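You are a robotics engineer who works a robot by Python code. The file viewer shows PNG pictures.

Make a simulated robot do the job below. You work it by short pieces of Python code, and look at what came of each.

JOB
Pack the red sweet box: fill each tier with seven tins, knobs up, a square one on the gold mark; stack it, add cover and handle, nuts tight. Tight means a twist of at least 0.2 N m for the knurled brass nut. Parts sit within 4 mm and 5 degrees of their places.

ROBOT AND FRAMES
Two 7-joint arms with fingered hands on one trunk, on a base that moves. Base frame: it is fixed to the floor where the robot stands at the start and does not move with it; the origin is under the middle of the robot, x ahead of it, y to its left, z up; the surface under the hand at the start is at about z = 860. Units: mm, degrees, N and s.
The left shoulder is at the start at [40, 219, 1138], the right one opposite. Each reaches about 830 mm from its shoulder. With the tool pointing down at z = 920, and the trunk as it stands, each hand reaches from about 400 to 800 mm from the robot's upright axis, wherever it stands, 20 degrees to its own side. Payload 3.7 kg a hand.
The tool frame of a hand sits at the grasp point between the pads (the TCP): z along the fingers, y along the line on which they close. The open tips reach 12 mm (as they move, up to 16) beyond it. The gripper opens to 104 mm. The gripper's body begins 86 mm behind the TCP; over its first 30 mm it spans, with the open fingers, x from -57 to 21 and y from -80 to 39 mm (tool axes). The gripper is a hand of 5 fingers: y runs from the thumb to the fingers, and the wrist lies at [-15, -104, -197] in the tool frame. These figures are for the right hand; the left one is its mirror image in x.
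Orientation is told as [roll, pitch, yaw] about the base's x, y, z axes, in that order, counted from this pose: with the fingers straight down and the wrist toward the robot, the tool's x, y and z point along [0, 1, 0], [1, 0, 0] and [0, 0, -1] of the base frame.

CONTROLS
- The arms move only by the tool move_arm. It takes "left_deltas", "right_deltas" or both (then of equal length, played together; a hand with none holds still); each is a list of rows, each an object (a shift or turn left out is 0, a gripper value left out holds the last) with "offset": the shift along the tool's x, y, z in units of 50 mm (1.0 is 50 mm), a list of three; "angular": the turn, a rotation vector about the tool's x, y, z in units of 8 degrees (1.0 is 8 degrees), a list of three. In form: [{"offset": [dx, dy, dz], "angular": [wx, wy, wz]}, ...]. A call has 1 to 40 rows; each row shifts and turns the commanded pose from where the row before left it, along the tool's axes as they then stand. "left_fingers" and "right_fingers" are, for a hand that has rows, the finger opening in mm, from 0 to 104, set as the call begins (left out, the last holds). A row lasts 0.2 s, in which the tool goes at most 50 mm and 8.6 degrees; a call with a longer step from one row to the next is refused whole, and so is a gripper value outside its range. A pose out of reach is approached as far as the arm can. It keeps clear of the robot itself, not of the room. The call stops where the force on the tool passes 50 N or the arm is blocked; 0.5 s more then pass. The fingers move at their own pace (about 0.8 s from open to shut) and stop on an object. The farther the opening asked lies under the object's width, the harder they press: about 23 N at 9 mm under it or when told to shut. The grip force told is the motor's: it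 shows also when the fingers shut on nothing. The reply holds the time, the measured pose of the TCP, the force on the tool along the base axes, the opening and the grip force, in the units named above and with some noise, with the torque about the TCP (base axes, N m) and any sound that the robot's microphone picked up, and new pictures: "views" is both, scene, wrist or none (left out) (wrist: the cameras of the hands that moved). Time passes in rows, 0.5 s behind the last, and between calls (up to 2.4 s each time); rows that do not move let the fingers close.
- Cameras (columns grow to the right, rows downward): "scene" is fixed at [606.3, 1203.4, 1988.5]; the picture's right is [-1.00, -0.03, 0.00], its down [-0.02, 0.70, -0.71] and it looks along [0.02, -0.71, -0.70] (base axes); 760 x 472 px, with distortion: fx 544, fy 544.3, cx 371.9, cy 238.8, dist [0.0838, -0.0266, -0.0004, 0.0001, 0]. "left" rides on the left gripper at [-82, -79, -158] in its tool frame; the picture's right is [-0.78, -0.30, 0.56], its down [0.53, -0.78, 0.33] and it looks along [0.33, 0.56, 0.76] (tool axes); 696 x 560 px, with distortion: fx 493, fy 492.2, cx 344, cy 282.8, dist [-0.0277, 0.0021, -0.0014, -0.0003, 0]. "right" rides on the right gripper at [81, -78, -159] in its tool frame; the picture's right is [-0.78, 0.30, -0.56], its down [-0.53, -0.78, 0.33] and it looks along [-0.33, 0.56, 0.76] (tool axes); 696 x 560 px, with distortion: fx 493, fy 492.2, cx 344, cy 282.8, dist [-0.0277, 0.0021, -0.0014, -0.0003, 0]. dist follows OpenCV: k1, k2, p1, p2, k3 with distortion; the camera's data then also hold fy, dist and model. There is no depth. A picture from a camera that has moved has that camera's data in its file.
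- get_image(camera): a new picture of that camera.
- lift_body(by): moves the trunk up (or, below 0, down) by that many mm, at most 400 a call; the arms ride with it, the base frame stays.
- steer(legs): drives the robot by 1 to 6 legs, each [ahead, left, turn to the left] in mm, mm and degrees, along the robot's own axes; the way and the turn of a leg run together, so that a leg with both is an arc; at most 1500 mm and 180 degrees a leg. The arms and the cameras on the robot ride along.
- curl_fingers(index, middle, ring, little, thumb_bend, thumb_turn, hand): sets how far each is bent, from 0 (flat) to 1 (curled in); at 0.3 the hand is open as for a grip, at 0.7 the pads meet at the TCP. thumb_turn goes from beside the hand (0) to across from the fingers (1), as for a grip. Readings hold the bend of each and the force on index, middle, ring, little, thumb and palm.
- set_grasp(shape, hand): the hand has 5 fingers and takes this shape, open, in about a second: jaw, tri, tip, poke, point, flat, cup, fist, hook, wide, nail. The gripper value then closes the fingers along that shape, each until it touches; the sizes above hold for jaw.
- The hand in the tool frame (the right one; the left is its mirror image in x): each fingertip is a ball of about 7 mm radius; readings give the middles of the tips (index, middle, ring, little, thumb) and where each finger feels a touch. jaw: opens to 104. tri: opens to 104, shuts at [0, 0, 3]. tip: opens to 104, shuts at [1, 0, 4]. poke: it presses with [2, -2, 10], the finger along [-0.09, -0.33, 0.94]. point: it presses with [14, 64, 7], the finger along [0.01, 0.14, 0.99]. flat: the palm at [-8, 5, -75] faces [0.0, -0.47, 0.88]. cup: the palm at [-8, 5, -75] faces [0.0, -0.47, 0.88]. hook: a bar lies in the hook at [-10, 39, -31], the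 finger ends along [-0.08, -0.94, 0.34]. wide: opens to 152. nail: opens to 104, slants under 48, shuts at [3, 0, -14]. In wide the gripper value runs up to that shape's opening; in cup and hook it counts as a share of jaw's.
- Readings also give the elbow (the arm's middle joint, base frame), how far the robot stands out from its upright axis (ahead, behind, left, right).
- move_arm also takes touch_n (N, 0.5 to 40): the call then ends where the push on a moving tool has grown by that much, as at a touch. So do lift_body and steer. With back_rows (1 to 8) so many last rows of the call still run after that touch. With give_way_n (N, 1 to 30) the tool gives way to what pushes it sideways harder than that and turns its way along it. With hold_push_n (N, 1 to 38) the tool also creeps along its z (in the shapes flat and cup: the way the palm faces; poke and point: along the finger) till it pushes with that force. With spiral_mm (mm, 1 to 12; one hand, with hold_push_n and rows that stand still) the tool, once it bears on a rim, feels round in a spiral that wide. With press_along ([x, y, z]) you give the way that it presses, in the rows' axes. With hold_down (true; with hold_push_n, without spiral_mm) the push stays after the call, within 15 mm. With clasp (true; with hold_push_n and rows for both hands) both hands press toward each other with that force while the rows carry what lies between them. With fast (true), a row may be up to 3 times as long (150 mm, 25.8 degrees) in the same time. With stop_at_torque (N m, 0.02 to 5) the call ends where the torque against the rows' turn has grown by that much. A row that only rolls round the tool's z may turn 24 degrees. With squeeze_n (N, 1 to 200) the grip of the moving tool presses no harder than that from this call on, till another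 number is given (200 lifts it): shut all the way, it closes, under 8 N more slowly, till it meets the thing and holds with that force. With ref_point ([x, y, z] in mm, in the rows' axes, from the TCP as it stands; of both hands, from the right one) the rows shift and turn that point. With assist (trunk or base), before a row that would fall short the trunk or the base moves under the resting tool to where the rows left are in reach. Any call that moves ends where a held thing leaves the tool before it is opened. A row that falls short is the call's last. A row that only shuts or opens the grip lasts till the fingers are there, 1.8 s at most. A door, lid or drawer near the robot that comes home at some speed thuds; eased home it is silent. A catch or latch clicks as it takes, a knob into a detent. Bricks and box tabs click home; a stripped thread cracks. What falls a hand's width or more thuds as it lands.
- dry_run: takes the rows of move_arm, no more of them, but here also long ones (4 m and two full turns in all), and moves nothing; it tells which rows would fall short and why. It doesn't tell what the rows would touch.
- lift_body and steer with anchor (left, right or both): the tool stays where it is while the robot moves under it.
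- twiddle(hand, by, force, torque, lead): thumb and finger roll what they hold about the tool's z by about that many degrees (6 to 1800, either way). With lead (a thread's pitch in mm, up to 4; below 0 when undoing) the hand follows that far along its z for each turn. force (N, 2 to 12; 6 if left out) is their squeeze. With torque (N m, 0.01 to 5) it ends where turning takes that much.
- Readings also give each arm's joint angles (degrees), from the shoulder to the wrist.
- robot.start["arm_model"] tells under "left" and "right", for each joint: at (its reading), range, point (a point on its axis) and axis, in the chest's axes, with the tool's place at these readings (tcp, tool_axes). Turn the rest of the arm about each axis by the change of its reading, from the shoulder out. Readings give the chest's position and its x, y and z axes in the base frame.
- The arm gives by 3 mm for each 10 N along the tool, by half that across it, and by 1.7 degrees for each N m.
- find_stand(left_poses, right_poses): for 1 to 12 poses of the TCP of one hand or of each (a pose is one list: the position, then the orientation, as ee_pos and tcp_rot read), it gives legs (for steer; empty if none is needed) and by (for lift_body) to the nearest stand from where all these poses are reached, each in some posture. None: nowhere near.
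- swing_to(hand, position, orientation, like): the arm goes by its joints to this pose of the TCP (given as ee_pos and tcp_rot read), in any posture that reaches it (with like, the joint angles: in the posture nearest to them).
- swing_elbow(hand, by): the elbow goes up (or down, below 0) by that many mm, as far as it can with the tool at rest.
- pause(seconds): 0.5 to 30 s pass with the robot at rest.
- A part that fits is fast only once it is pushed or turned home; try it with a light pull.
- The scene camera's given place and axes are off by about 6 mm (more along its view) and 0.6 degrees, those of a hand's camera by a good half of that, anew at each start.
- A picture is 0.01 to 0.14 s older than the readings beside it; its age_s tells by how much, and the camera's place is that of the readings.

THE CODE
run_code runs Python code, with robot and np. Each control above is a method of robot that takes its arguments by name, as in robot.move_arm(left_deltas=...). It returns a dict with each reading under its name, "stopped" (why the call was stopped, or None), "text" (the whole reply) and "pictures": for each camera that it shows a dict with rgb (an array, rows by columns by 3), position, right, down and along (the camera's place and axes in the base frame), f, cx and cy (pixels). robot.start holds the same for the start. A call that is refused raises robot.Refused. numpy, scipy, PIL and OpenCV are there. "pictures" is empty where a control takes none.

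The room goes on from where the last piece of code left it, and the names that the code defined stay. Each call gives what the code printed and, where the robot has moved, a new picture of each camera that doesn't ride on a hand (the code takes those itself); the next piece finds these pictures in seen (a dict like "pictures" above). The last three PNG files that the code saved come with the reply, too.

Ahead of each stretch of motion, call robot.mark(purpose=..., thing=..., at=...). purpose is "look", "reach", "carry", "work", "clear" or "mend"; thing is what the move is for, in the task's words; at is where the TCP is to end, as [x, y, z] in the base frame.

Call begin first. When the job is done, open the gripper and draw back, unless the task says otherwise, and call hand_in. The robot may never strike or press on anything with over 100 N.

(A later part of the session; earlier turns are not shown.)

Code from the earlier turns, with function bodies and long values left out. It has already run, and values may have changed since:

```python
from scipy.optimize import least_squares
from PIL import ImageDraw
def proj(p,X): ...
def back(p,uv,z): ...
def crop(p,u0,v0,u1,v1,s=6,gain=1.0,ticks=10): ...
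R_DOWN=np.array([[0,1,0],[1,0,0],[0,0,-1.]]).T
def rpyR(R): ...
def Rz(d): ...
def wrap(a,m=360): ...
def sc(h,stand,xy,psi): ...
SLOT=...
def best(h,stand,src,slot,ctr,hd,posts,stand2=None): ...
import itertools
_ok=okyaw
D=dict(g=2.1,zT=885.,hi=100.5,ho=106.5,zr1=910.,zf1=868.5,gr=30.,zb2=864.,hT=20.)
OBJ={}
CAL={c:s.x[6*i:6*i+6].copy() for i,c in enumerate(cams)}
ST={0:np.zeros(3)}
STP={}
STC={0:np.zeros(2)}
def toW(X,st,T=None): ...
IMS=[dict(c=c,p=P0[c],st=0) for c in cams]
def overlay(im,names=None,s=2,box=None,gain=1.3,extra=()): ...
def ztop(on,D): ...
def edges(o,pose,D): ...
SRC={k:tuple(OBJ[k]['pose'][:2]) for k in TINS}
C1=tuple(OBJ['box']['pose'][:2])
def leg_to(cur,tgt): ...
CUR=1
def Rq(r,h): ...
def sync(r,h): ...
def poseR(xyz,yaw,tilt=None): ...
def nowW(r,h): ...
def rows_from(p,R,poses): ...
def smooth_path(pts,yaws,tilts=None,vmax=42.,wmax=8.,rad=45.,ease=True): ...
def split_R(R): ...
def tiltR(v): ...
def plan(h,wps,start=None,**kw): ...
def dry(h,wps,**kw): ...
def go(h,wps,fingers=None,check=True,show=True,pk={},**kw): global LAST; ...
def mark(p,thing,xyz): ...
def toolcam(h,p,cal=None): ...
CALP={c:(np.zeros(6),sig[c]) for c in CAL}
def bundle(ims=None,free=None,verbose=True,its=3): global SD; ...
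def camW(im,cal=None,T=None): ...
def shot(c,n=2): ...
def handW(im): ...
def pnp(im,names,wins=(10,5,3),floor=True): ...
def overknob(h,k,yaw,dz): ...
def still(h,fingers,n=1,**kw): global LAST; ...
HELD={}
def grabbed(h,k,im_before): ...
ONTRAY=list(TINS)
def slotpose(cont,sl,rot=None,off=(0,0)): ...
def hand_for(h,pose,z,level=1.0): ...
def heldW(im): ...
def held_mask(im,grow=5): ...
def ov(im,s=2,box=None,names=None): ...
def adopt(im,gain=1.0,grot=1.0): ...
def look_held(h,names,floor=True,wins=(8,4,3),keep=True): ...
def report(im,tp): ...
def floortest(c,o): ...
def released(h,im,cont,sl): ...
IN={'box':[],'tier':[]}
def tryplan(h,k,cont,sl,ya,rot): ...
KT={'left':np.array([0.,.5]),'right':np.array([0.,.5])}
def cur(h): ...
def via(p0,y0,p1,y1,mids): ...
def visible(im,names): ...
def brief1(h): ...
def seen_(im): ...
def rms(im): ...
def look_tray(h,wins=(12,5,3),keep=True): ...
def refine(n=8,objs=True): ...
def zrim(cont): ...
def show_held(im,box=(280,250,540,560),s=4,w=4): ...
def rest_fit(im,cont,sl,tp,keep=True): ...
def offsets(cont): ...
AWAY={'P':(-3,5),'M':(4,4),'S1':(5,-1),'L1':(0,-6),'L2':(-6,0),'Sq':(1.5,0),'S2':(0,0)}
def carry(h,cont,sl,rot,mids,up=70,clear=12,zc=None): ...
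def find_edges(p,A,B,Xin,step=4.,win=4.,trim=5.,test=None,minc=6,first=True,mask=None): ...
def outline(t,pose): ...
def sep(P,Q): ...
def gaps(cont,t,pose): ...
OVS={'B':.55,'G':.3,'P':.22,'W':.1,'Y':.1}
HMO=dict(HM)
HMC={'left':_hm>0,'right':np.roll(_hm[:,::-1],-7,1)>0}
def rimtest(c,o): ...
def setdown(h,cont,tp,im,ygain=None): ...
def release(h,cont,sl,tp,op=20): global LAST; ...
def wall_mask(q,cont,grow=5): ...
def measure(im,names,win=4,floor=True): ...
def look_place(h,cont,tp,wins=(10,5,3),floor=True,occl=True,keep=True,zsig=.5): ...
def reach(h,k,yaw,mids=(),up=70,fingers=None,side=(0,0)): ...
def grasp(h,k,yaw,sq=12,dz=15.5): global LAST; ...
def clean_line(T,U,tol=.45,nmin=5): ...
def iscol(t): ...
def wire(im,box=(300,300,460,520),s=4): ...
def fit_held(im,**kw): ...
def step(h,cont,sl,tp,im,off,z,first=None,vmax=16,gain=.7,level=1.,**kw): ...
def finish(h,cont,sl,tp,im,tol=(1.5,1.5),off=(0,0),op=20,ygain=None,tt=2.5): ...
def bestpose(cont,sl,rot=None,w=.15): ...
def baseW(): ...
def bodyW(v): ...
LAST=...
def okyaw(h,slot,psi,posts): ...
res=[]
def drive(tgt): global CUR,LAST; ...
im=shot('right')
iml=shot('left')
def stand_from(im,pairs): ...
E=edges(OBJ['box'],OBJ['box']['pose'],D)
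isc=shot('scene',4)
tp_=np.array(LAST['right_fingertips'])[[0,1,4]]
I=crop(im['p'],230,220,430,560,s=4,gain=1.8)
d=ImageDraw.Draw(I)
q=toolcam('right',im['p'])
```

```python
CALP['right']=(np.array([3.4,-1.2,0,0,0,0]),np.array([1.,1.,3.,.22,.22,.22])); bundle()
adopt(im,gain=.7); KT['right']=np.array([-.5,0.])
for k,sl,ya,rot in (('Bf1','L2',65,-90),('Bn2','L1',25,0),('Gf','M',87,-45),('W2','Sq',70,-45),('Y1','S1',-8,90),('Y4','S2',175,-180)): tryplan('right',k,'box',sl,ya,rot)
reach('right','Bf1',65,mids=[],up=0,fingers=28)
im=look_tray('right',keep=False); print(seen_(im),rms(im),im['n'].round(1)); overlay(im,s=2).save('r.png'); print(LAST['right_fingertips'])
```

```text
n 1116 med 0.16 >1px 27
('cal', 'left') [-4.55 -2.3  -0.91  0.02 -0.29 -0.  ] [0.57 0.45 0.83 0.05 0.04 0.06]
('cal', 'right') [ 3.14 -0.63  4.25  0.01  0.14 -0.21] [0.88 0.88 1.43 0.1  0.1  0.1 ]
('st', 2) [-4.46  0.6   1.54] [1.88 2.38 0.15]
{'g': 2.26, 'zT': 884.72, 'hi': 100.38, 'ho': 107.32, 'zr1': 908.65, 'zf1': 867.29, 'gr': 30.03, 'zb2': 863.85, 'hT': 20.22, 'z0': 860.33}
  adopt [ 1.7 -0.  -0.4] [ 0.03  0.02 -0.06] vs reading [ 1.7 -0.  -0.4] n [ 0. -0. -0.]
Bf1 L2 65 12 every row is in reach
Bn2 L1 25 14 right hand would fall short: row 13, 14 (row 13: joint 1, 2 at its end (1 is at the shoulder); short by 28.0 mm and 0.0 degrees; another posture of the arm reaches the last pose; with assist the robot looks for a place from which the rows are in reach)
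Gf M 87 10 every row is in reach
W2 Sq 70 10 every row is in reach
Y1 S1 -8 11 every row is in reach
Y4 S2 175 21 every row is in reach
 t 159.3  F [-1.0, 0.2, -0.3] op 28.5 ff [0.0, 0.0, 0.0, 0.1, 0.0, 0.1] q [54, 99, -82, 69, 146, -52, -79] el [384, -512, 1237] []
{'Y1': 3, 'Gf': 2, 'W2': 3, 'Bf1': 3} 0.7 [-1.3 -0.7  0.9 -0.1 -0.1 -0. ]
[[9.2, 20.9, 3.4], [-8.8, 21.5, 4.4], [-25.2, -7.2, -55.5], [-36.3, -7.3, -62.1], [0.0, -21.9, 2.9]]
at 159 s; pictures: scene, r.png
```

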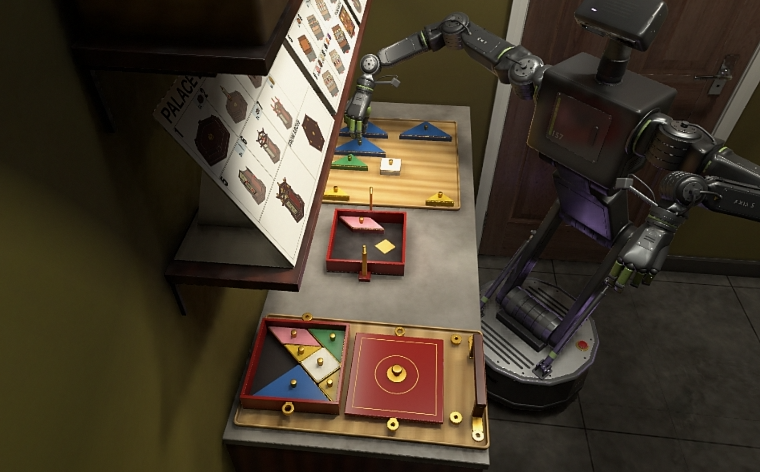

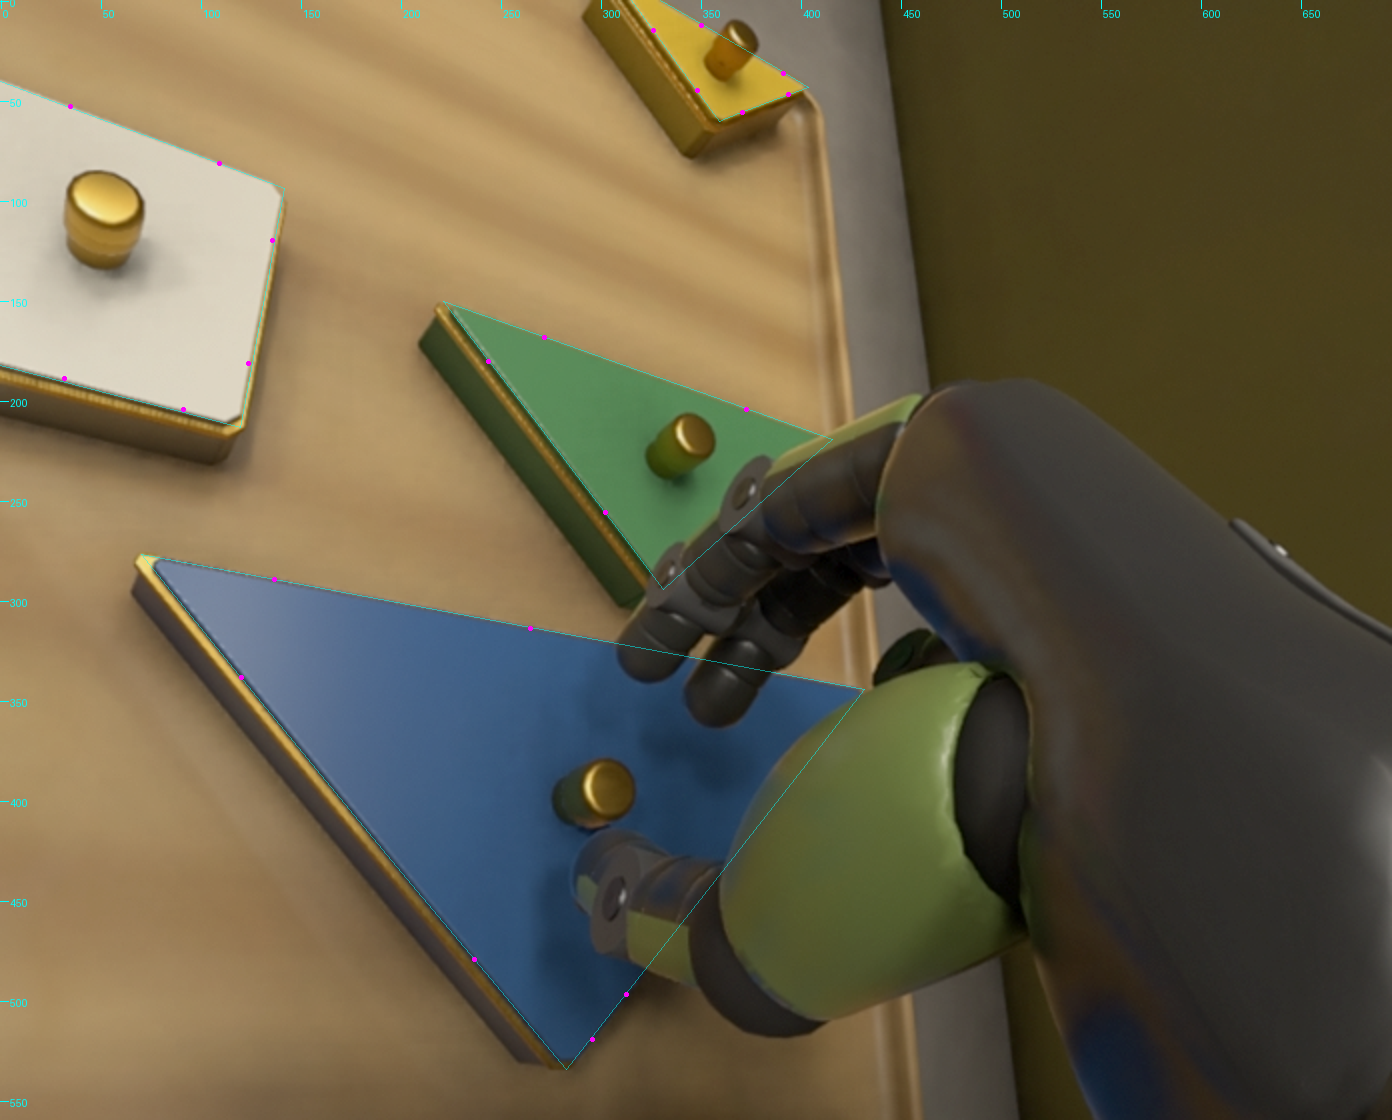

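```python
def trycarry(h,cont,sl,rot,mids,up=70):
    p0,y0,t0=cur(h); tp=slotpose(cont,sl,rot); s0=np.r_[p0[:2],900+up]; e=np.r_[tp[:2],ztop(cont,D)+15]
    rows,poses=plan(h,[(np.r_[p0[:2],900],y0),(s0,y0)]+via(s0,y0,e+[0,0,95],y0+rot,mids)+[(e,y0+rot)]); print(len(rows),robot.dry_run(**{h+'_deltas':rows})['text'].split('\n')[0][:300])
trycarry('right','box','L2',-90,[(700,-200,1045),(705,-40,1052)])
im=grasp('right','Bf1',65); wire(im,box=(100,230,460,560),s=2).save('r.png'); print(LAST['right_fingertips'],LAST.get('right_touch'),CAL['right'].round(2))
```

```text
17 every row is in reach
  seen {'Y1': 3, 'Gf': 2, 'W2': 3, 'Bf1': 3} 0.45
  adopt [-2.4  0.6  1.2] [ 0.03 -0.16 -0.27] vs reading [ 1.2  0.2 -0.3] n [-0.4 -0.1  0.7]
  at knob, off [ 2.  -0.1 -1.1] {'Y1': 1, 'Gf': 2, 'W2': 3, 'Bf1': 3} 0.66
 t 160.4  F [-0.4, -0.7, -0.3] op 28.5 ff [0.0, 0.0, 0.0, 0.0, 0.0, 0.1] q [53, 96, -86, 64, 151, -51, -84] el [400, -502, 1222] []
 t 162.3  F [0.5, 0.3, 1.0] op 5.9 ff [6.2, 4.6, 0.0, 0.1, 9.6, 0.1] q [53, 96, -86, 64, 151, -51, -84] el [400, -502, 1222] []
  held shift [ 0.4  0.6  0.1 -0.3  0.7 -0.1] sd [0.5 0.5 0.2] pts [71, 67, 16] eo [-0. -0. -0.] rms 0.11 knob [1.2 0.  4.3] tilt [-0.5  0.6]
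[[9.0, 10.2, 4.4], [-9.4, 6.5, 2.6], [-25.2, -6.6, -60.5], [-36.3, -7.3, -67.5], [-0.6, -10.9, 2.2]] [[4.2, 5.4, 4.0], [-5.2, 3.0, 2.1], None, None, [1.3, -6.0, 3.3]] [ 2.97 -0.47  4.75 -0.08  0.04 -0.23]
at 162 s; pictures: scene, r.png
```

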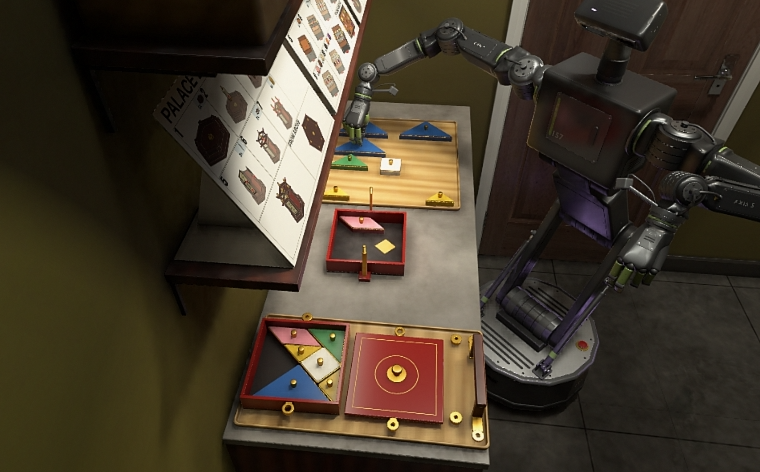

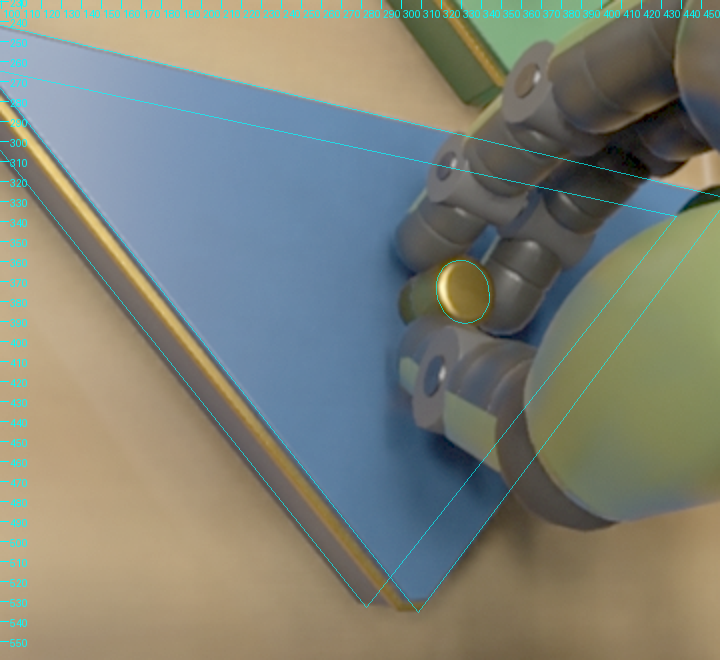

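```python
AWAY['L2']=(-5,2)
im,tp=carry('right','box','L2',-90,[(700,-230,1045),(705,-40,1055),(706,50,1055)],clear=16,zc=1030); ov(im,s=1).save('r.png')
bundle(verbose=False); offsets('box'); tp=bestpose('box','L2'); report(im,tp); print(CAL['right'].round(2))
```

```text
t 166.8  F [0.2, 0.2, -1.7] op 5.9 ff [6.8, 5.1, 0.1, 0.0, 9.2, 0.0] q [67, 24, -55, 63, 22, -101, 86] el [483, -160, 1111] []
  held shift [ 0.2 -0.1 -0.4 -3.3  1.2 -0.3] sd [0.5 0.5 0.3] pts [74, 73, 17] eo [0.3 0.2 0.2] rms 0.11 knob [1.  0.1 4.9] tilt [-0.5  4. ]
  tin off [-5.95 -2.58] yaw 0.16 z 943.3 tilt [ 3.6 -1.9] seen {'box_P': 2, 'box': 3} res 0.64
  box_P [ 1.  -0.2] -0.68
  best [-0.11  0.36 -0.  ] {'wall': 2.3, 'P': 3.3}
  tin off [-6.56 -2.88] yaw 0.09 z 944.0 tilt [ 3.6 -1.9] seen {'box_P': 2, 'box': 3} res 0.36
[ 2.88 -0.68  5.35 -0.12  0.06 -0.23]
at 167 s; pictures: scene, r.png
```

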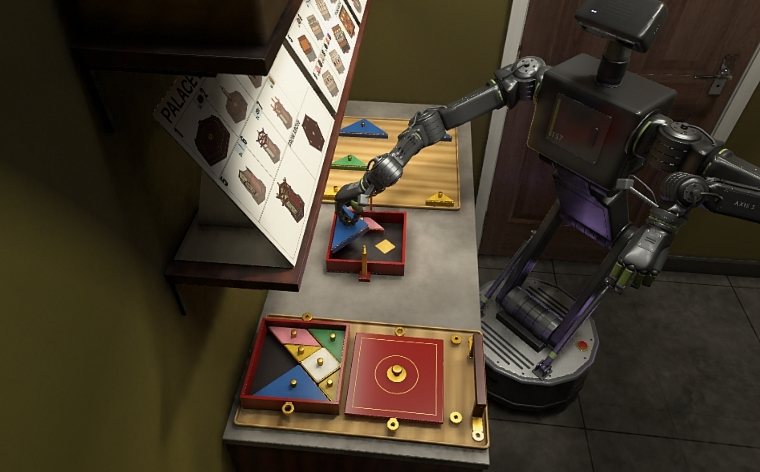

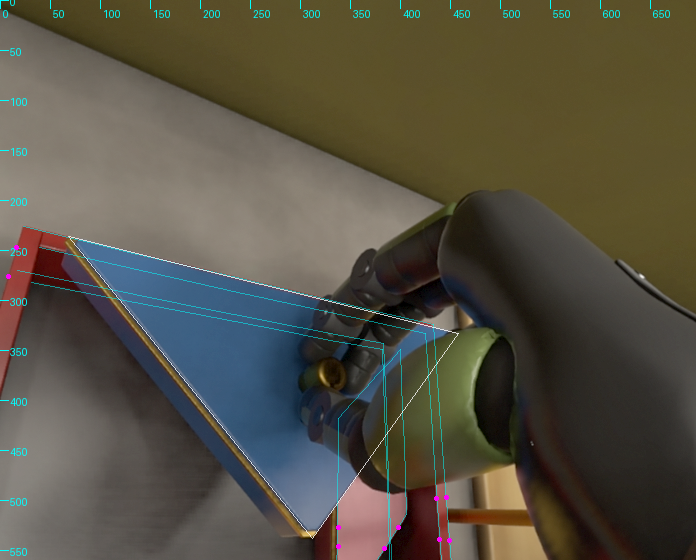

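```python
_fh3=fit_held
def fit_held(im,**kw):
    H=HELD[im['c']]; cz=toolcam(im['c'],im['p'])['position'][2]
    if 'kz0' in H and 'cz' in H: H['kz0']+=cz-H['cz']
    H['cz']=cz; _fh3(im,**kw)
HELD['right']['cz']=-156.7; fit_held(im,wins=(4,2.5),tsig=2); report(im,tp)
im=step('right','box','L2',tp,im,(-2,1),ztop('box',D)+28,first=((-5,1),zrim('box')+28,zrim('box')+14),gain=.7,vmax=12); ov(im,s=1).save('r.png')
```

```text
held shift [ 0.1  0.6 -0.4  0.   0.   0. ] sd [0.4 0.5 0.3] pts [73, 73, 17] eo [0.3 0.2 0.2] rms 0.11 knob [1.1 0.6 5.3] tilt [-0.5  4. ]
  tin off [-6.01 -2.99] yaw 0.12 z 943.6 tilt [ 3.6 -1.9] seen {'box_P': 2, 'box': 3} res 0.36
  adopt [-1.5 -3.4 -1.4] [-0.1   0.07  0.52] vs reading [0.2 0.4 0.5] n [-0.4 -0.   1.4]
 t 167.9  F [-0.4, -0.6, -1.6] op 5.9 ff [6.8, 5.0, 0.1, 0.0, 9.4, 0.1] q [65, 21, -57, 60, 17, -98, 89] el [474, -150, 1100] []
  held shift [-0.3  0.6  0.2 -1.1 -0.8 -0.5] sd [0.5 0.5 0.3] pts [72, 67, 17] eo [-0.1 -0.1 -0.1] rms 0.11 knob [1.8 0.9 4.7] tilt [0.7 4.7]
  tin off [-2.07  2.83] yaw -0.87 z 916.8 tilt [1.1 0.7] seen {'box_P': 3, 'box': 4} res 0.45
  gaps {'wall': 3.0, 'P': 3.1}
at 168 s; pictures: scene, r.png
```

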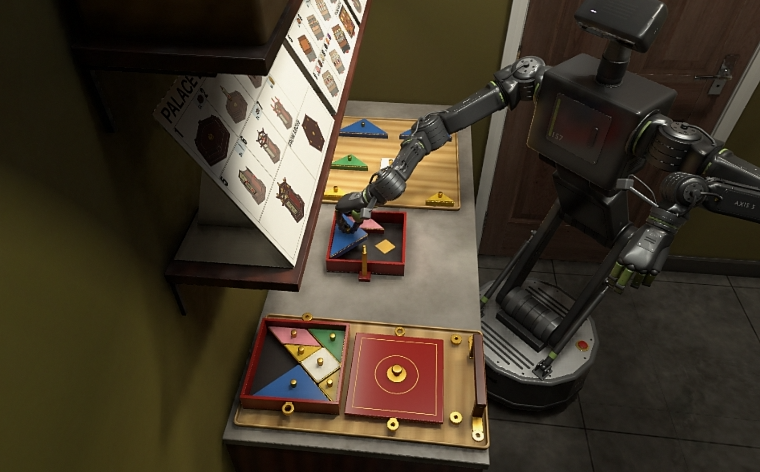

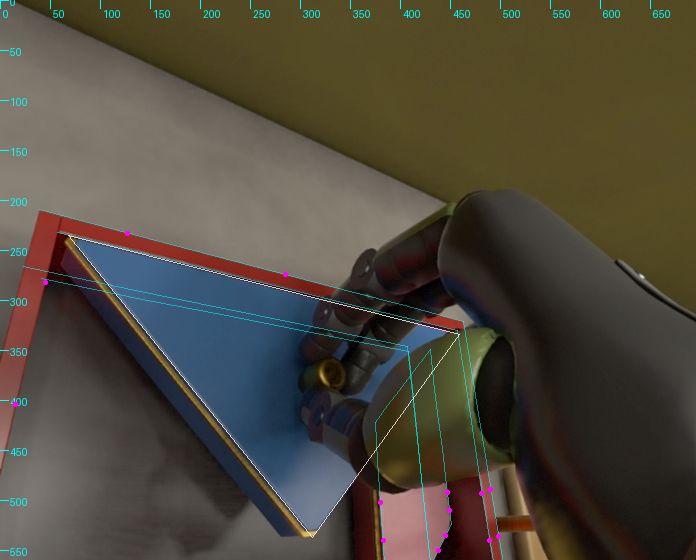

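```python
im=step('right','box','L2',tp,im,(-.7,1),ztop('box',D)+5,gain=.8,vmax=10,touch_n=3)
im,ok=finish('right','box','L2',tp,im,tol=(1.3,.8),op=19)
```

```text
adopt [-0.2  1.4  0.2] [ 0.01  0.03 -0.38] vs reading [-0.7 -0.1  0.2] n [-0.5 -0.8  1.2]
 t 169.5  F [0.0, 0.6, -1.0] op 4.8 ff [8.3, 4.8, 0.0, 0.1, 9.3, 0.0] q [62, 22, -58, 61, 16, -95, 91] el [471, -157, 1087] []
  held shift [-0.2 -0.7 -0.5  0.5 -1.9 -0.7] sd [0.5 0.5 0.3] pts [72, 72, 17] eo [0.4 0.2 0.3] rms 0.08 knob [1.7 0.2 5.3] tilt [2.2 3.7]
  tin off [-2.55  2.11] yaw -1.01 z 893.5 tilt [-0.5  2. ] seen {'box_P': 2, 'box': 2} res 0.22
  gaps {'wall': 3.2, 'P': 2.0}
  adopt [-1.3  1.4  1.2] [-0.09 -0.11 -0.02] vs reading [-0.5  0.6  0.7] n [-1.  -0.5 -0.3]
 t 171.0 STOP stopped in row 4 (right hand): the force on the tool changed by as much as was asked; the  F [-1.0, 0.4, -0.4] op 5.8 ff [8.1, 4.4, 0.0, 0.0, 10.3, 0.1] q [62, 23, -56, 61, 17, -93, 90] el [473, -164, 1084] []
  held shift [ 0.5  0.4 -0.1  1.3  0.4  0.1] sd [0.5 0.5 0.3] pts [72, 74, 17] eo [0.1 0.1 0.1] rms 0.09 knob [1.6 0.5 5. ] tilt [1.4 2.6]
  tin off [1.03 0.52] yaw -0.02 z 888.2 tilt [-0.1 -0.3] seen {'box_P': 2, 'box': 3} res 0.34
  adopt [-0.6  0.1 -0. ] [0.18 0.03 0.03] vs reading [-0.6  0.1 -0. ] n [-0.1 -1.4  0.4]
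  gaps {'wall': 1.3, 'P': 4.4}
 t 172.3  F [-0.4, 0.0, 0.4] op 19.2 ff [0.0, 0.0, 0.1, 0.0, 0.0, 0.1] q [62, 23, -56, 61, 17, -93, 90] el [472, -167, 1085] []
  held shift [-0.6 -0.3 -0.2 -0.1 -0.1 -0. ] sd [0.7 0.6 0.3] pts [74, 73, 14] eo [-0. -0. -0.] rms 0.07 knob [2.  0.  5.2] tilt [1.6 2.7]
  tin off [1.16 0.24] yaw -0.01 z 888.1 tilt [-0.  -0.2] seen {'box_P': 2, 'box': 3} res 0.36
  adopt [ 0.4 -0.9  0. ] [0.15 0.   0.03] vs reading [-0.6 -0.3  0.4] n [-0.5 -0.9 -0.6]
  rests box_L2 [1.25 0.2 ] -0.1 edges 3 [-0.   0.1  0.1 -0.   0.1  0.1]
at 172 s; pictures: scene
```

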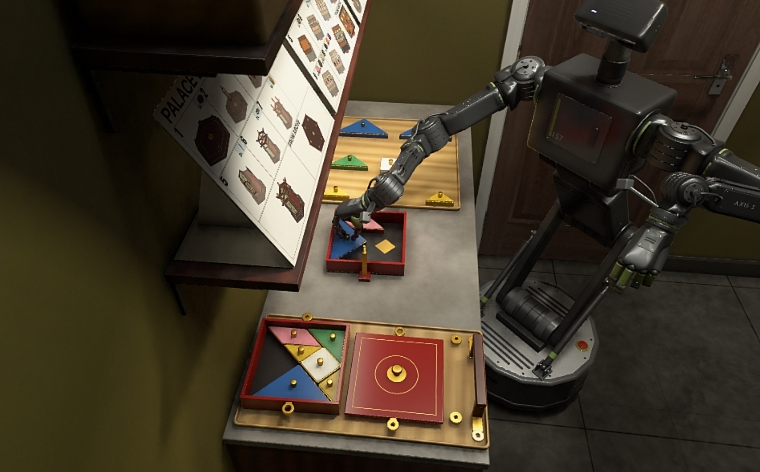

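```python
def tryfull(h,k,cont,sl,ya,rot,m1,m2):
    p0,y0,t0=cur(h); a=overknob(h,k,ya,15); tp=slotpose(cont,sl,rot); e=np.r_[tp[:2],ztop(cont,D)+15]; s0=p0+[0,0,110]
    wps=[(s0,y0)]+via(s0,y0,a+[0,0,65],ya,m1)+[(a,ya),(a+[0,0,70],ya)]+via(a+[0,0,70],ya,e+[0,0,120],ya+rot,m2)+[(e,ya+rot)]
    rows,poses=plan(h,wps,vmax=60,wmax=13,rad=10,ease=False); print(k,ya,len(rows),robot.dry_run(**{h+'_deltas':rows})['text'].split('\n')[0][:200])
for k in('Bn2','Bf2'):
  for ya in (0,15,30,42):
    tryfull('right',k,'box','L1',ya,0,[(670,-100,1025),(600,-330,1010)],[(600,-300,1040),(650,-40,1055)])
```

```text
Bn2 0 29 right hand would fall short: row 26, 27, 28, 29 (row 26: joint 1, 2 at its end (1 is at the shoulder); short by 5.0 mm and 0.0 degrees; another posture of the arm reaches the last pose; with assist th
Bn2 15 29 every row is in reach
Bn2 30 29 every row is in reach
Bn2 42 29 every row is in reach
Bf2 0 28 every row is in reach
Bf2 15 28 every row is in reach
Bf2 30 28 every row is in reach
Bf2 42 28 every row is in reach
at 172 s; pictures: scene
```

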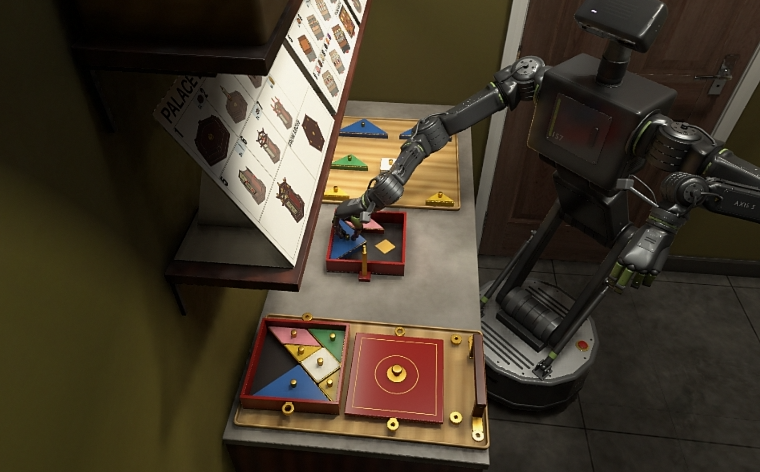

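```python
for ya in (65,85,105): tryfull('right','Bn2','box','L2',ya,-90,[(670,-100,1025),(600,-330,1010)],[(600,-300,1040),(680,-40,1055)])
reach('right','Bf2',15,mids=[(700,-60,1025),(690,-330,1000)],up=105)
im=grasp('right','Bf2',15)
AWAY['L1']=(-1.5,-5)
im,tp=carry('right','box','L1',0,[(680,-250,1045),(665,-40,1055),(652,100,1055)],clear=16,zc=1040); ov(im,s=1).save('r.png')
bundle(verbose=False); offsets('box'); tp=bestpose('box','L1'); report(im,tp); print(CAL['right'].round(2))
```

```text
Bn2 65 28 every row is in reach
Bn2 85 28 every row is in reach
Bn2 105 28 every row is in reach
 t 177.1  F [0.8, 0.0, 0.5] op 19.2 ff [0.0, 0.0, 0.0, 0.1, 0.1, 0.0] q [62, 112, -96, 79, 125, -26, -26] el [329, -543, 1260] []
  seen {'Gf': 2, 'Bf2': 3} 0.28
  adopt [-0.8  0.6 -2.6] [ 0.11  0.01 -0.23] vs reading [ 0.8 -0.5 -0.5] n [-0.8  0.1 -0. ]
  at knob, off [-0.1  0.7 -0.4] {'Gf': 1, 'Bf2': 2} 0.05
 t 177.9  F [-0.7, -0.2, 1.2] op 26.9 ff [0.1, 0.0, 0.1, 0.1, 0.0, 0.0] q [65, 109, -102, 77, 129, -24, -30] el [333, -541, 1247] []
 t 179.2  F [0.0, 0.1, -0.1] op 7.5 ff [0.9, 1.3, 0.1, 0.1, 2.2, 0.1] q [65, 109, -102, 77, 129, -24, -30] el [335, -540, 1251] []
  held shift [-0.7 -0.6 -0.3  0.5  0.9 -0.1] sd [0.5 0.5 0.1] pts [113, 68, 16] eo [-0.  -0.1  0.2] rms 0.07 knob [-1.6 -0.9  5.4] tilt [-0.7  0.5]
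 t 184.7  F [-0.5, -0.9, -1.8] op 5.7 ff [3.1, 11.0, 0.1, 0.0, 10.1, 0.1] q [59, 24, -48, 78, 23, -88, 56] el [474, -174, 1079] []
  held shift [ 2.  -0.9  0.4 -8.8  3.5 -3.7] sd [0.5 0.3 0. ] pts [109, 68, 13] eo [-0.3 -0.2 -0.2] rms 0.12 knob [-2.9  0.5  4.8] tilt [6.4 6.8]
  tin off [-1.91 -5.83] yaw -3.74 z 946.4 tilt [4.8 7.9] seen {'box_P': 2, 'box': 4} res 0.19
  box_P [ 1.1 -0.4] -0.56
  box_L2 [1.1 0.5] -0.06
  best [ 0.41 -0.29 -0.  ] {'wall': 2.5, 'L2': 3.5}
  tin off [-2.33 -5.7 ] yaw -3.7 z 946.5 tilt [4.8 7.9] seen {'box_P': 2, 'box': 4} res 0.16
[ 2.37 -0.81  5.19 -0.12  0.02 -0.21]
at 185 s; pictures: scene, r.png
```

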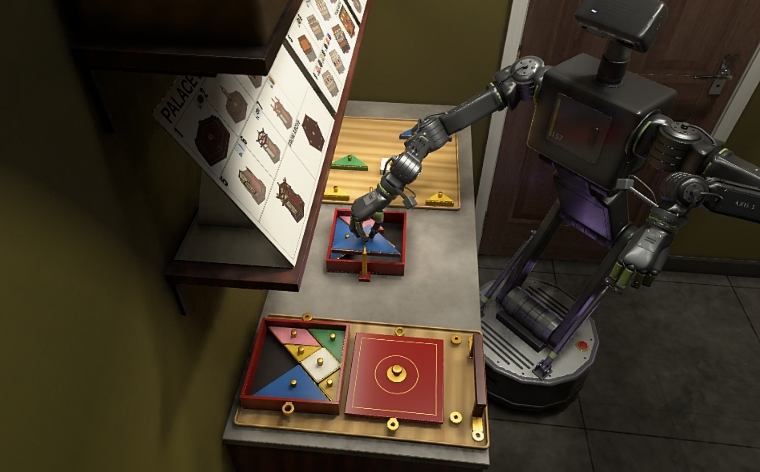

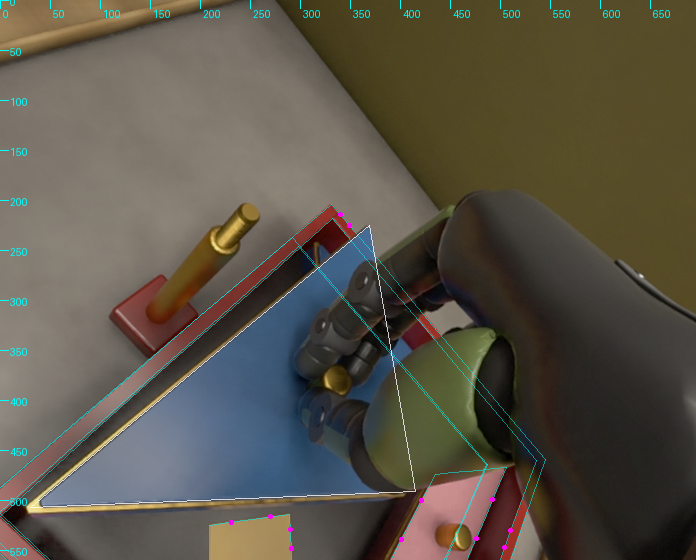

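```python
im=step('right','box','L1',tp,im,(-1,-3.5),ztop('box',D)+28,first=((-1,-5),zrim('box')+32,zrim('box')+14),gain=.7,vmax=12); ov(im,s=1).save('r.png')
```

```text
adopt [-1.1  1.5 -0.3] [0.16 0.07 0.19] vs reading [1.2 0.3 0.7] n [-1.5  0.6 -0.4]
 t 186.5  F [-0.1, 0.4, -1.0] op 5.7 ff [3.0, 10.9, 0.1, 0.1, 10.1, 0.1] q [51, 28, -47, 85, 18, -78, 61] el [467, -212, 1048] []
  held shift [-0.3  0.2  0.2 -0.6 -0.3  0.3] sd [0.4 0.4 0.1] pts [113, 68, 13] eo [-0.2 -0.1 -0.1] rms 0.11 knob [-2.8  0.5  5. ] tilt [7.1 6.8]
  tin off [-2.8  -5.21] yaw -1.17 z 916.5 tilt [-0.2  0.7] seen {'box_P': 1, 'box': 2} res 0.28
  gaps {'wall': 4.3, 'L2': 0.0}
at 187 s; pictures: scene, r.png
```

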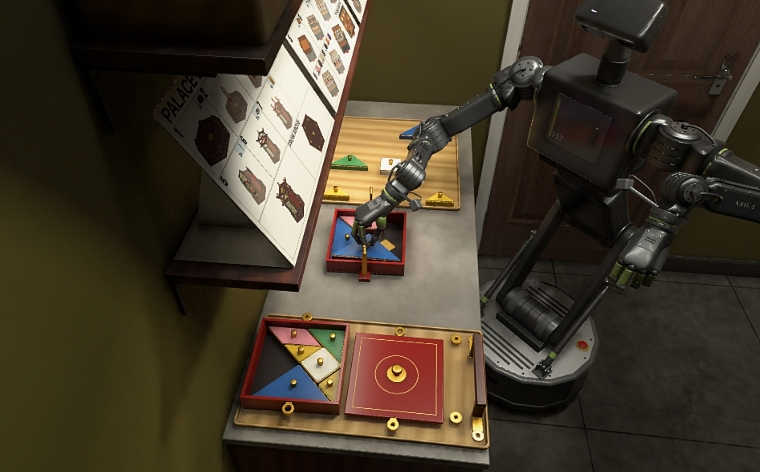

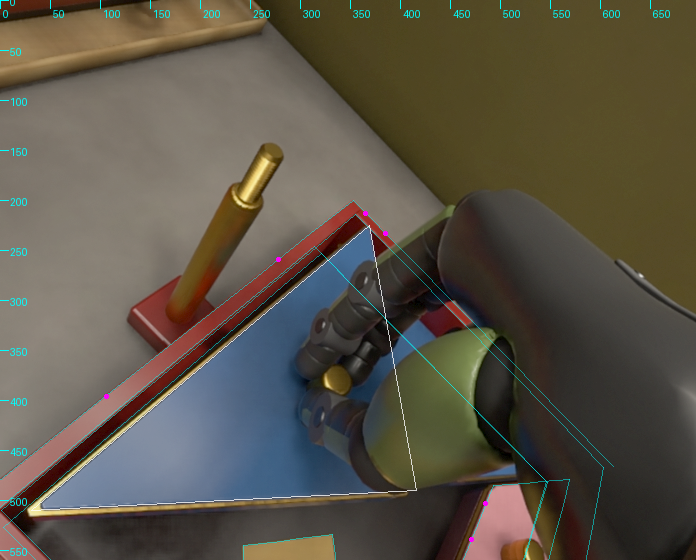

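```python
OVS['B']=.15
im=step('right','box','L1',tp,im,(-1.5,-.8),ztop('box',D)+5,first=((-1.8,-.8),ztop('box',D)+26),gain=.9,vmax=9,touch_n=3)
```

```text
adopt [-1.9 -1.6  0.5] [-0.05  0.02 -0.15] vs reading [ 0.2 -0.7  1.5] n [-0.4 -0.2  0.3]
 t 188.1  F [0.0, -0.2, -1.7] op 5.7 ff [2.9, 11.1, 0.0, 0.0, 10.2, 0.0] q [50, 28, -48, 83, 18, -73, 62] el [462, -211, 1044] []
  held shift [-0.5  0.2 -0.4  1.4 -0.4  0.1] sd [0.4 0.4 0.1] pts [113, 68, 7] eo [0.6 0.3 0.3] rms 0.09 knob [-2.6  0.1  5.5] tilt [5.9 5.9]
  tin off [-2.14 -0.47] yaw -0.02 z 892.2 tilt [-0.6 -1. ] seen {'box_L2': 1, 'box': 3} res 0.34
  gaps {'wall': 2.9, 'L2': 4.7}
at 188 s; pictures: scene
```

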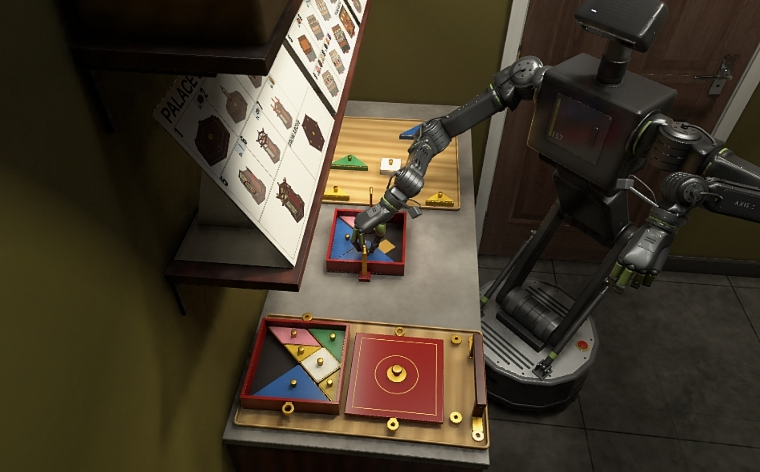

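```python
im,ok=finish('right','box','L1',tp,im,tol=(1.3,.8),op=18,off=(0,.3))
```

```text
adopt [-0.3  0.1 -0.4] [-0.34 -0.11  0.04] vs reading [1.2 1.  0.7] n [ 0.5 -0.2 -0.4]
 t 189.6 STOP stopped in row 4 (right hand): the force on the tool changed by as much as was asked; the  F [0.8, 0.4, 0.3] op 5.7 ff [3.0, 11.2, 0.1, 0.0, 10.2, 0.0] q [52, 26, -49, 78, 20, -75, 59] el [460, -195, 1051] []
  held shift [-0.4  0.8 -0.1  2.2 -1.   0.1] sd [1.2 1.  0.1] pts [0, 68, 18] eo [0. 0. 0.] rms 0.08 knob [-1.6 -0.1  5.3] tilt [4.3 4.2]
  tin off [1.21 2.13] yaw -0.05 z 889.9 tilt [0.1 0.2] seen {'box_L2': 1, 'box': 3, 'box_P': 1} res 0.2
  adopt [ 0.2 -0.4  0.1] [ 0.06 -0.06 -0.22] vs reading [ 0.2 -0.4  0.1] n [ 0.8 -0.   0.4]
  gaps {'wall': -0.0, 'L2': 4.4}
NOT RELEASED
at 190 s; pictures: scene
```

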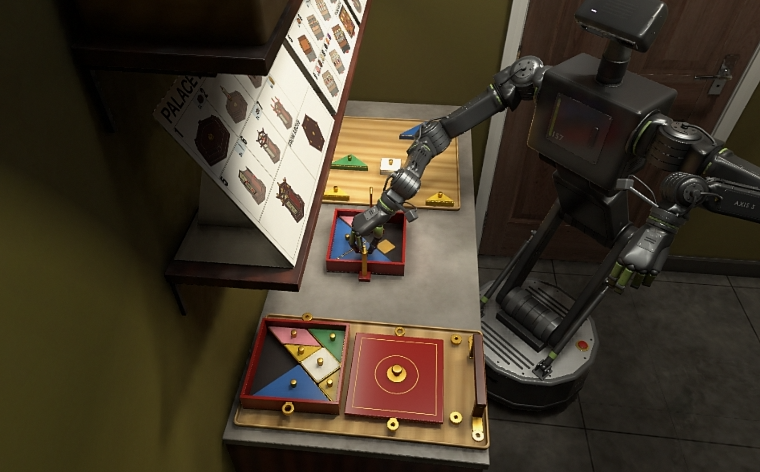

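```python
ov(im,s=2,box=(0,130,620,560)).save('r.png'); print(ztop('box',D),handW(im)[0].round(1),rpyR(handW(im)[1]).round(1))
```

```text
888.1712026100184 [652.2 146.9 905.3] [ 4.1 -4.1 19. ]
at 190 s; pictures: r.png
```

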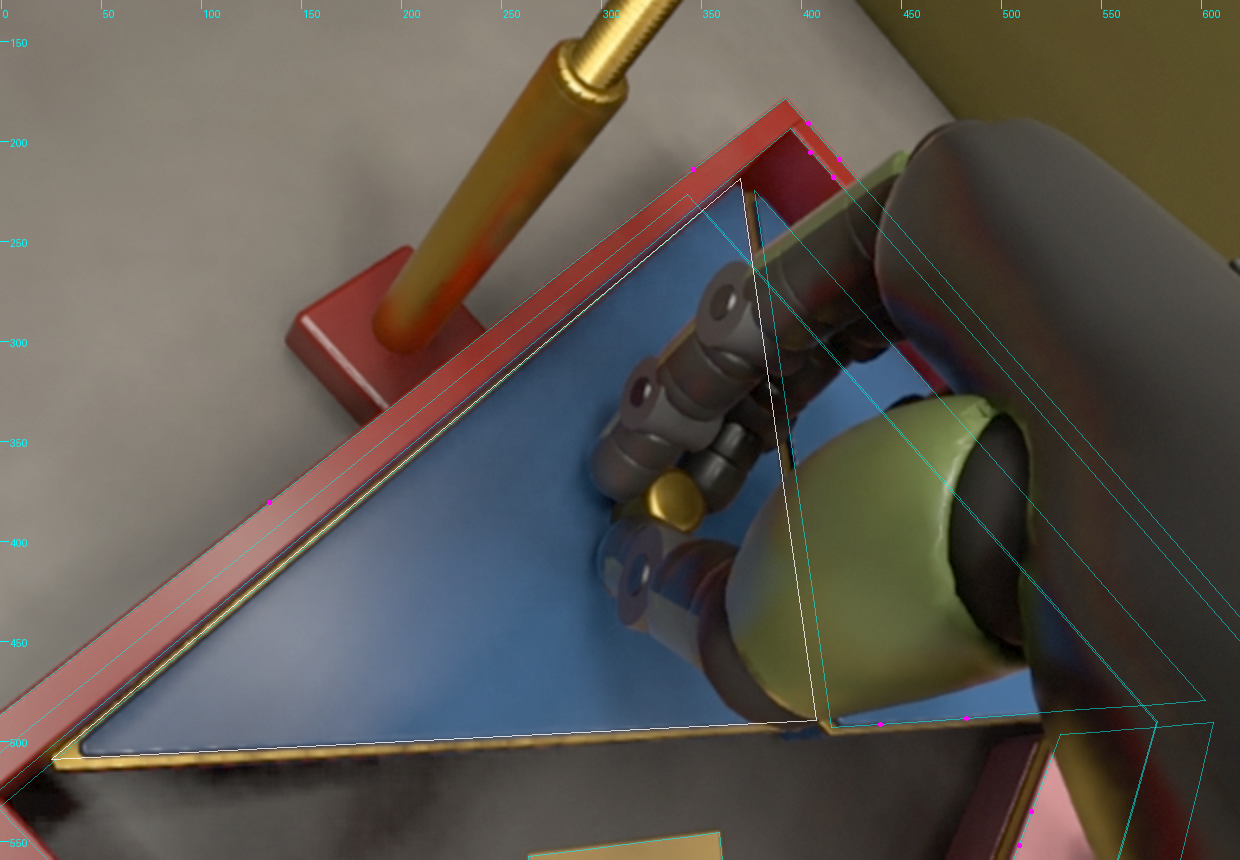

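```python
fit_held(im,wins=(6,3),tsig=2); report(im,tp); p,yaw,t=heldW(im)
def setdown(h,cont,tp,im,ygain=None):
    adopt(im,gain=.85); p,yaw,t=heldW(im); t2=tp.copy(); t2[2]=yaw+wrap(tp[2]-yaw)*(ygain or 1/(1+OVS[HELD[h]['t']])); z=ztop(cont,D); t0=cur(h)[2]
    def hf(z):
        a,y,t1=hand_for(h,t2,z); tm=t0+.6*(t1-t0); return (np.r_[t2[:2],z]-Rz(y)@tiltR(tm)@R_DOWN@HELD[h]['p'],y,tm)
    go(h,[hf(min(p[2]-.3,z+2.5)),hf(z-3.5)],pk=dict(vmax=3,wmax=3,rad=1,ease=False),touch_n=2.5,show=False); brief1(h)
    im=look_place(h,cont,tp,wins=(6,3),keep=False); adopt(im); p,yaw,t=heldW(im); print('  gaps',gaps(cont,HELD[h]['t'],np.r_[p[:2],yaw])); return im
if np.linalg.norm(p[:2]-tp[:2])<2 and abs(wrap(yaw-tp[2]))<1: im=release('right','box','L1',tp,18)
```

```text
held shift [ 0.4 -0.5 -0.3  0.3  0.3 -0. ] sd [0.5 0.4 0. ] pts [113, 68, 19] eo [0.9 0.4 0.2] rms 0.08 knob [-2.1 -0.   5.5] tilt [3.9 4.4]
  tin off [1.46 1.99] yaw -0.06 z 889.7 tilt [ 0.3 -0.1] seen {'box_L2': 1, 'box': 3, 'box_P': 1} res 0.2
at 190 s; pictures: none, as the robot has not moved
```

```python
p0,y0,t0=cur('right'); go('right',[(p0+[-1.7,-1.0,0],y0,t0)],pk=dict(ease=False),show=False); brief1('right')
im=release('right','box','L1',tp,18); measure(im,['box_L1'],win=3); bundle(verbose=False); offsets('box')
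```

```text
t 190.1  F [0.0, -0.2, -0.4] op 5.7 ff [3.3, 10.9, 0.1, 0.0, 10.2, 0.0] q [52, 27, -49, 79, 20, -76, 59] el [460, -202, 1048] []
 t 191.4  F [-0.8, 1.3, -0.2] op 20.0 ff [0.0, 0.0, 0.1, 0.0, 0.0, 0.1] q [52, 27, -49, 79, 20, -76, 59] el [460, -202, 1048] []
  held shift [ 0.4 -0.4 -1.1 -0.  -0.2  0.1] sd [0.7 0.6 0.1] pts [113, 65, 14] eo [0.3 0.2 0.1] rms 0.07 knob [-2.7  0.1  6.5] tilt [4.  4.2]
  tin off [-0.48 -0.83] yaw 0.07 z 888.7 tilt [0.2 0. ] seen {'box_P': 1, 'box': 2} res 0.18
  adopt [-0.8 -1.3  0.1] [-0.02 -0.04  0.05] vs reading [-0.3  0.7  0.1] n [-0.8 -0.   0.8]
  rests box_L1 [-0.28 -0.91] 0.06 edges 2 [-0.   0.   0.  -0.1]
  box_P [ 1.  -0.4] -0.64
  box_L2 [1.1 0.5] -0.11
  box_L1 [ 0.2 -1.2] -0.01
at 191 s; pictures: scene
```

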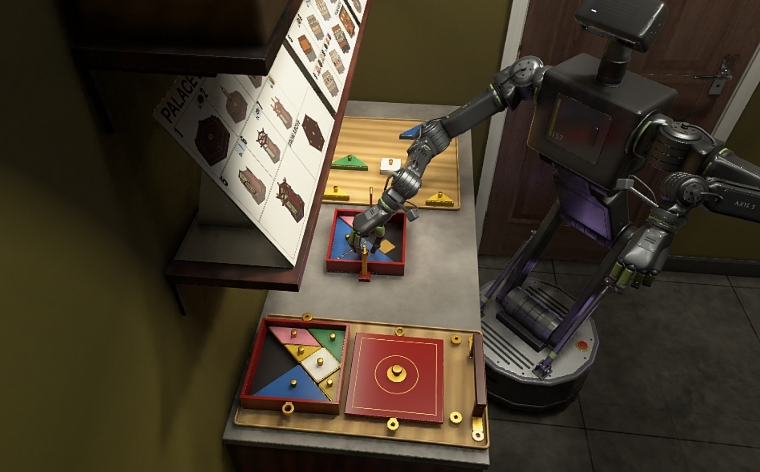

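```python
def grasp(h,k,yaw,sq=12,dz=15.3):
    global LAST
    im=look_tray(h); bundle(verbose=False,its=1); print('  seen',seen_(im),rms(im)); assert k in im['m'] and rms(im)<.8
    adopt(im,gain=.7); go(h,[(overknob(h,k,yaw,dz+12),yaw),(overknob(h,k,yaw,dz),yaw)],pk=dict(vmax=14,rad=8),show=False,fingers=26)
    im1=look_tray(h,wins=(6,3),keep=False); e=handW(im1)[0]-overknob(h,k,yaw,dz); print('  at knob, off',e.round(1),seen_(im1),rms(im1)); brief1(h)
    if np.linalg.norm(e[:2])>4: raise RuntimeError('off')
    if np.linalg.norm(e[:2])>2.9 or e[2]>1.5 or e[2]<-3.2:
        adopt(im1,gain=.7); go(h,[(overknob(h,k,yaw,dz-.5),yaw)],pk=dict(ease=False),show=False); im1=look_tray(h,wins=(6,3),keep=False); print('  now off',(handW(im1)[0]-overknob(h,k,yaw,dz)).round(1))
    LAST=robot.move_arm(**{h+'_deltas':[{}]*3,h+'_fingers':0},squeeze_n=sq); brief1(h)
    if LAST[h+'_finger forces'][4]<6: LAST=robot.move_arm(**{h+'_deltas':[{}]}); brief1(h)
    grabbed(h,k,im1); im2=shot(h); fit_held(im2,tsig=1); return im2
reach('right','Gf',87,mids=[(665,-20,1028),(700,-180,1010)],up=110)
im=grasp('right','Gf',87)
im,tp=carry('right','box','M',-45,[(670,-170,1035),(605,-50,1048)],clear=10,zc=1030,up=80); ov(im,s=1).save('r.png')
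bundle(verbose=False); offsets('box'); tp=bestpose('box','M'); report(im,tp)
```

```text
t 195.9  F [0.4, 0.0, 0.7] op 20.1 ff [0.0, 0.1, 0.0, 0.1, 0.0, 0.0] q [28, 71, -16, 52, 105, -83, -80] el [444, -438, 1132] []
  seen {'Y1': 3, 'Gf': 3, 'W2': 2} 0.25
  adopt [ 3.7  1.2 -1.6] [-0.03  0.16  0.15] vs reading [ 1.4  1.1 -0.3] n [-0.4 -0.3  1. ]
  at knob, off [0.4 0.6 0.7] {'Y1': 3, 'Gf': 2, 'W2': 2} 0.24
 t 197.0  F [-0.6, 0.0, 0.7] op 27.4 ff [0.1, 0.1, 0.1, 0.0, 0.0, 0.0] q [26, 71, -18, 51, 107, -80, -82] el [447, -438, 1124] []
 t 198.9  F [0.3, -0.8, 0.2] op 4.8 ff [5.1, 6.1, 0.0, 0.0, 7.5, 0.0] q [26, 71, -18, 51, 107, -80, -82] el [447, -438, 1124] []
  held shift [ 0.5  0.7 -0.2 -0.3  0.6  0.5] sd [0.5 0.5 0.3] pts [36, 52, 12] eo [0.3 0.2 0.2] rms 0.1 knob [-0.6  0.   6.1] tilt [-0.3  0.4]
 t 200.4 STOP stopped in row 6 (right hand): the held thing left the tool; the commanded pose is now the F [0.1, -0.1, 0.3] op 0.2 ff [0.1, 0.0, 0.0, 0.0, 0.0, 0.0] q [20, 82, -13, 75, 111, -73, -56] el [428, -473, 1181] []
  held shift [ 0.8 -0.8  0.  -1.4 -1.4  0.1] sd [3.7 3.7 0.8] pts [0, 0, 15] eo [ 0.  0. -0.] rms 0.08 knob [-1.4 -0.8  6. ] tilt [1.  1.8]
  tin off [ 140.67 -268.09] yaw 37.4 z 987.1 tilt [-0.7  2. ] seen {'box_P': 3, 'box_L2': 3, 'box_L1': 1, 'Y1': 2, 'W2': 2, 'box': 5} res 0.37
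  box_P [ 0.9 -0.4] -0.66
  box_L2 [1.1 0.5] -0.11
  box_L1 [-0.9 -1.1] 0.03
  best [0.23 0.23 0.  ] {'wall': 2.5, 'P': 3.7}
  tin off [ 140.74 -268.31] yaw 37.46 z 987.0 tilt [-0.7  2. ] seen {'box_P': 3, 'box_L2': 3, 'box_L1': 1, 'Y1': 2, 'W2': 2, 'box': 5} res 0.25
at 200 s; pictures: scene, r.png
```

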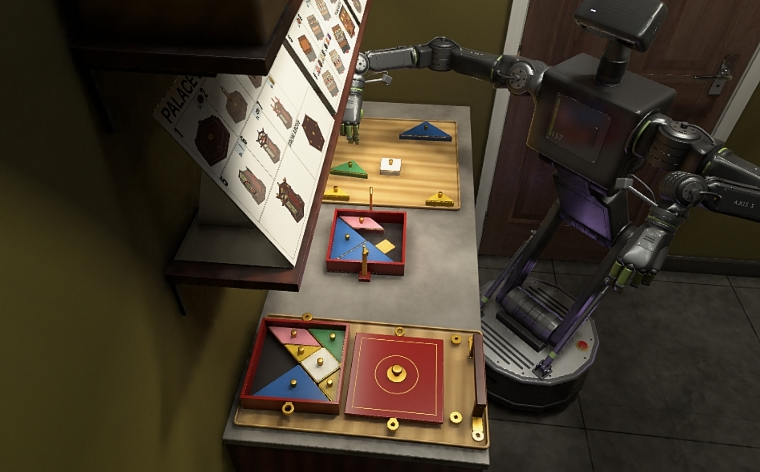

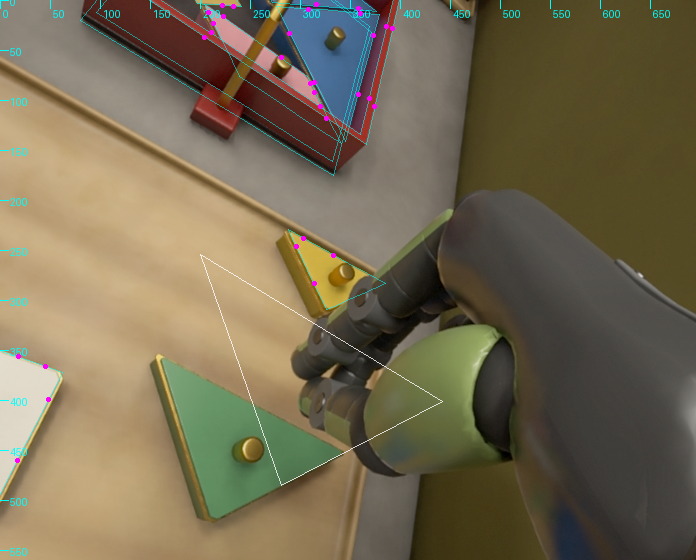

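```python
del HELD['right']; IMS.pop(); im.pop('held',None)
q=camW(im); kb=back(q,np.array([250.,448.]),D['zT']+16); a=back(q,np.array([[160.,356],[211,521.]]),D['zT']); print(kb.round(1),a.round(1))
v=a[1]-kb; OBJ['Gf2']=dict(t='G',pose=np.r_[kb[:2],np.degrees(np.arctan2(v[1],v[0]))+90],on='tray'); OBJ['Gf2']['p0']=OBJ['Gf2']['pose'].copy(); ONTRAY.append('Gf2')
im['mask']=HMC['right']
for w in (12,5,3): measure(im,['Gf2'],win=w); bundle([im],free=lambda b:b==('o','Gf2'),verbose=False)
IMS.append(im); bundle(verbose=False); print(OBJ['Gf2']['pose'].round(1),OBJ['Gf']['pose'].round(1),seen_(im),im['r']['Gf2'].round(1),OBJ['Y1']['pose'].round(1),im['r']['Y1'].round(1)); offsets('box'); print(LAST['stopped'])
```

```text
[ 719.2 -269.1  901.2] [[ 661.7 -232.1  885.2]
 [ 713.8 -306.7  885.2]]
[ 720.7 -269.2   -9.8] [ 724.1 -304.3   -3.2] {'box_P': 3, 'box_L2': 3, 'box_L1': 1, 'Y1': 2, 'W2': 2, 'box': 5, 'Gf2': 3} [ 0.  -0.   0.  -0.  -0.1  0.1] [ 758.6 -138.    -3.3] [-0.3 -0.3 -0.2 -0.4]
  box_P [ 0.9 -0.4] -0.66
  box_L2 [1.1 0.5] -0.11
  box_L1 [-0.9 -1.1] 0.03
stopped in row 6 (right hand): the held thing left the tool; the commanded pose is now the measured one
at 200 s; pictures: none, as the robot has not moved
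```

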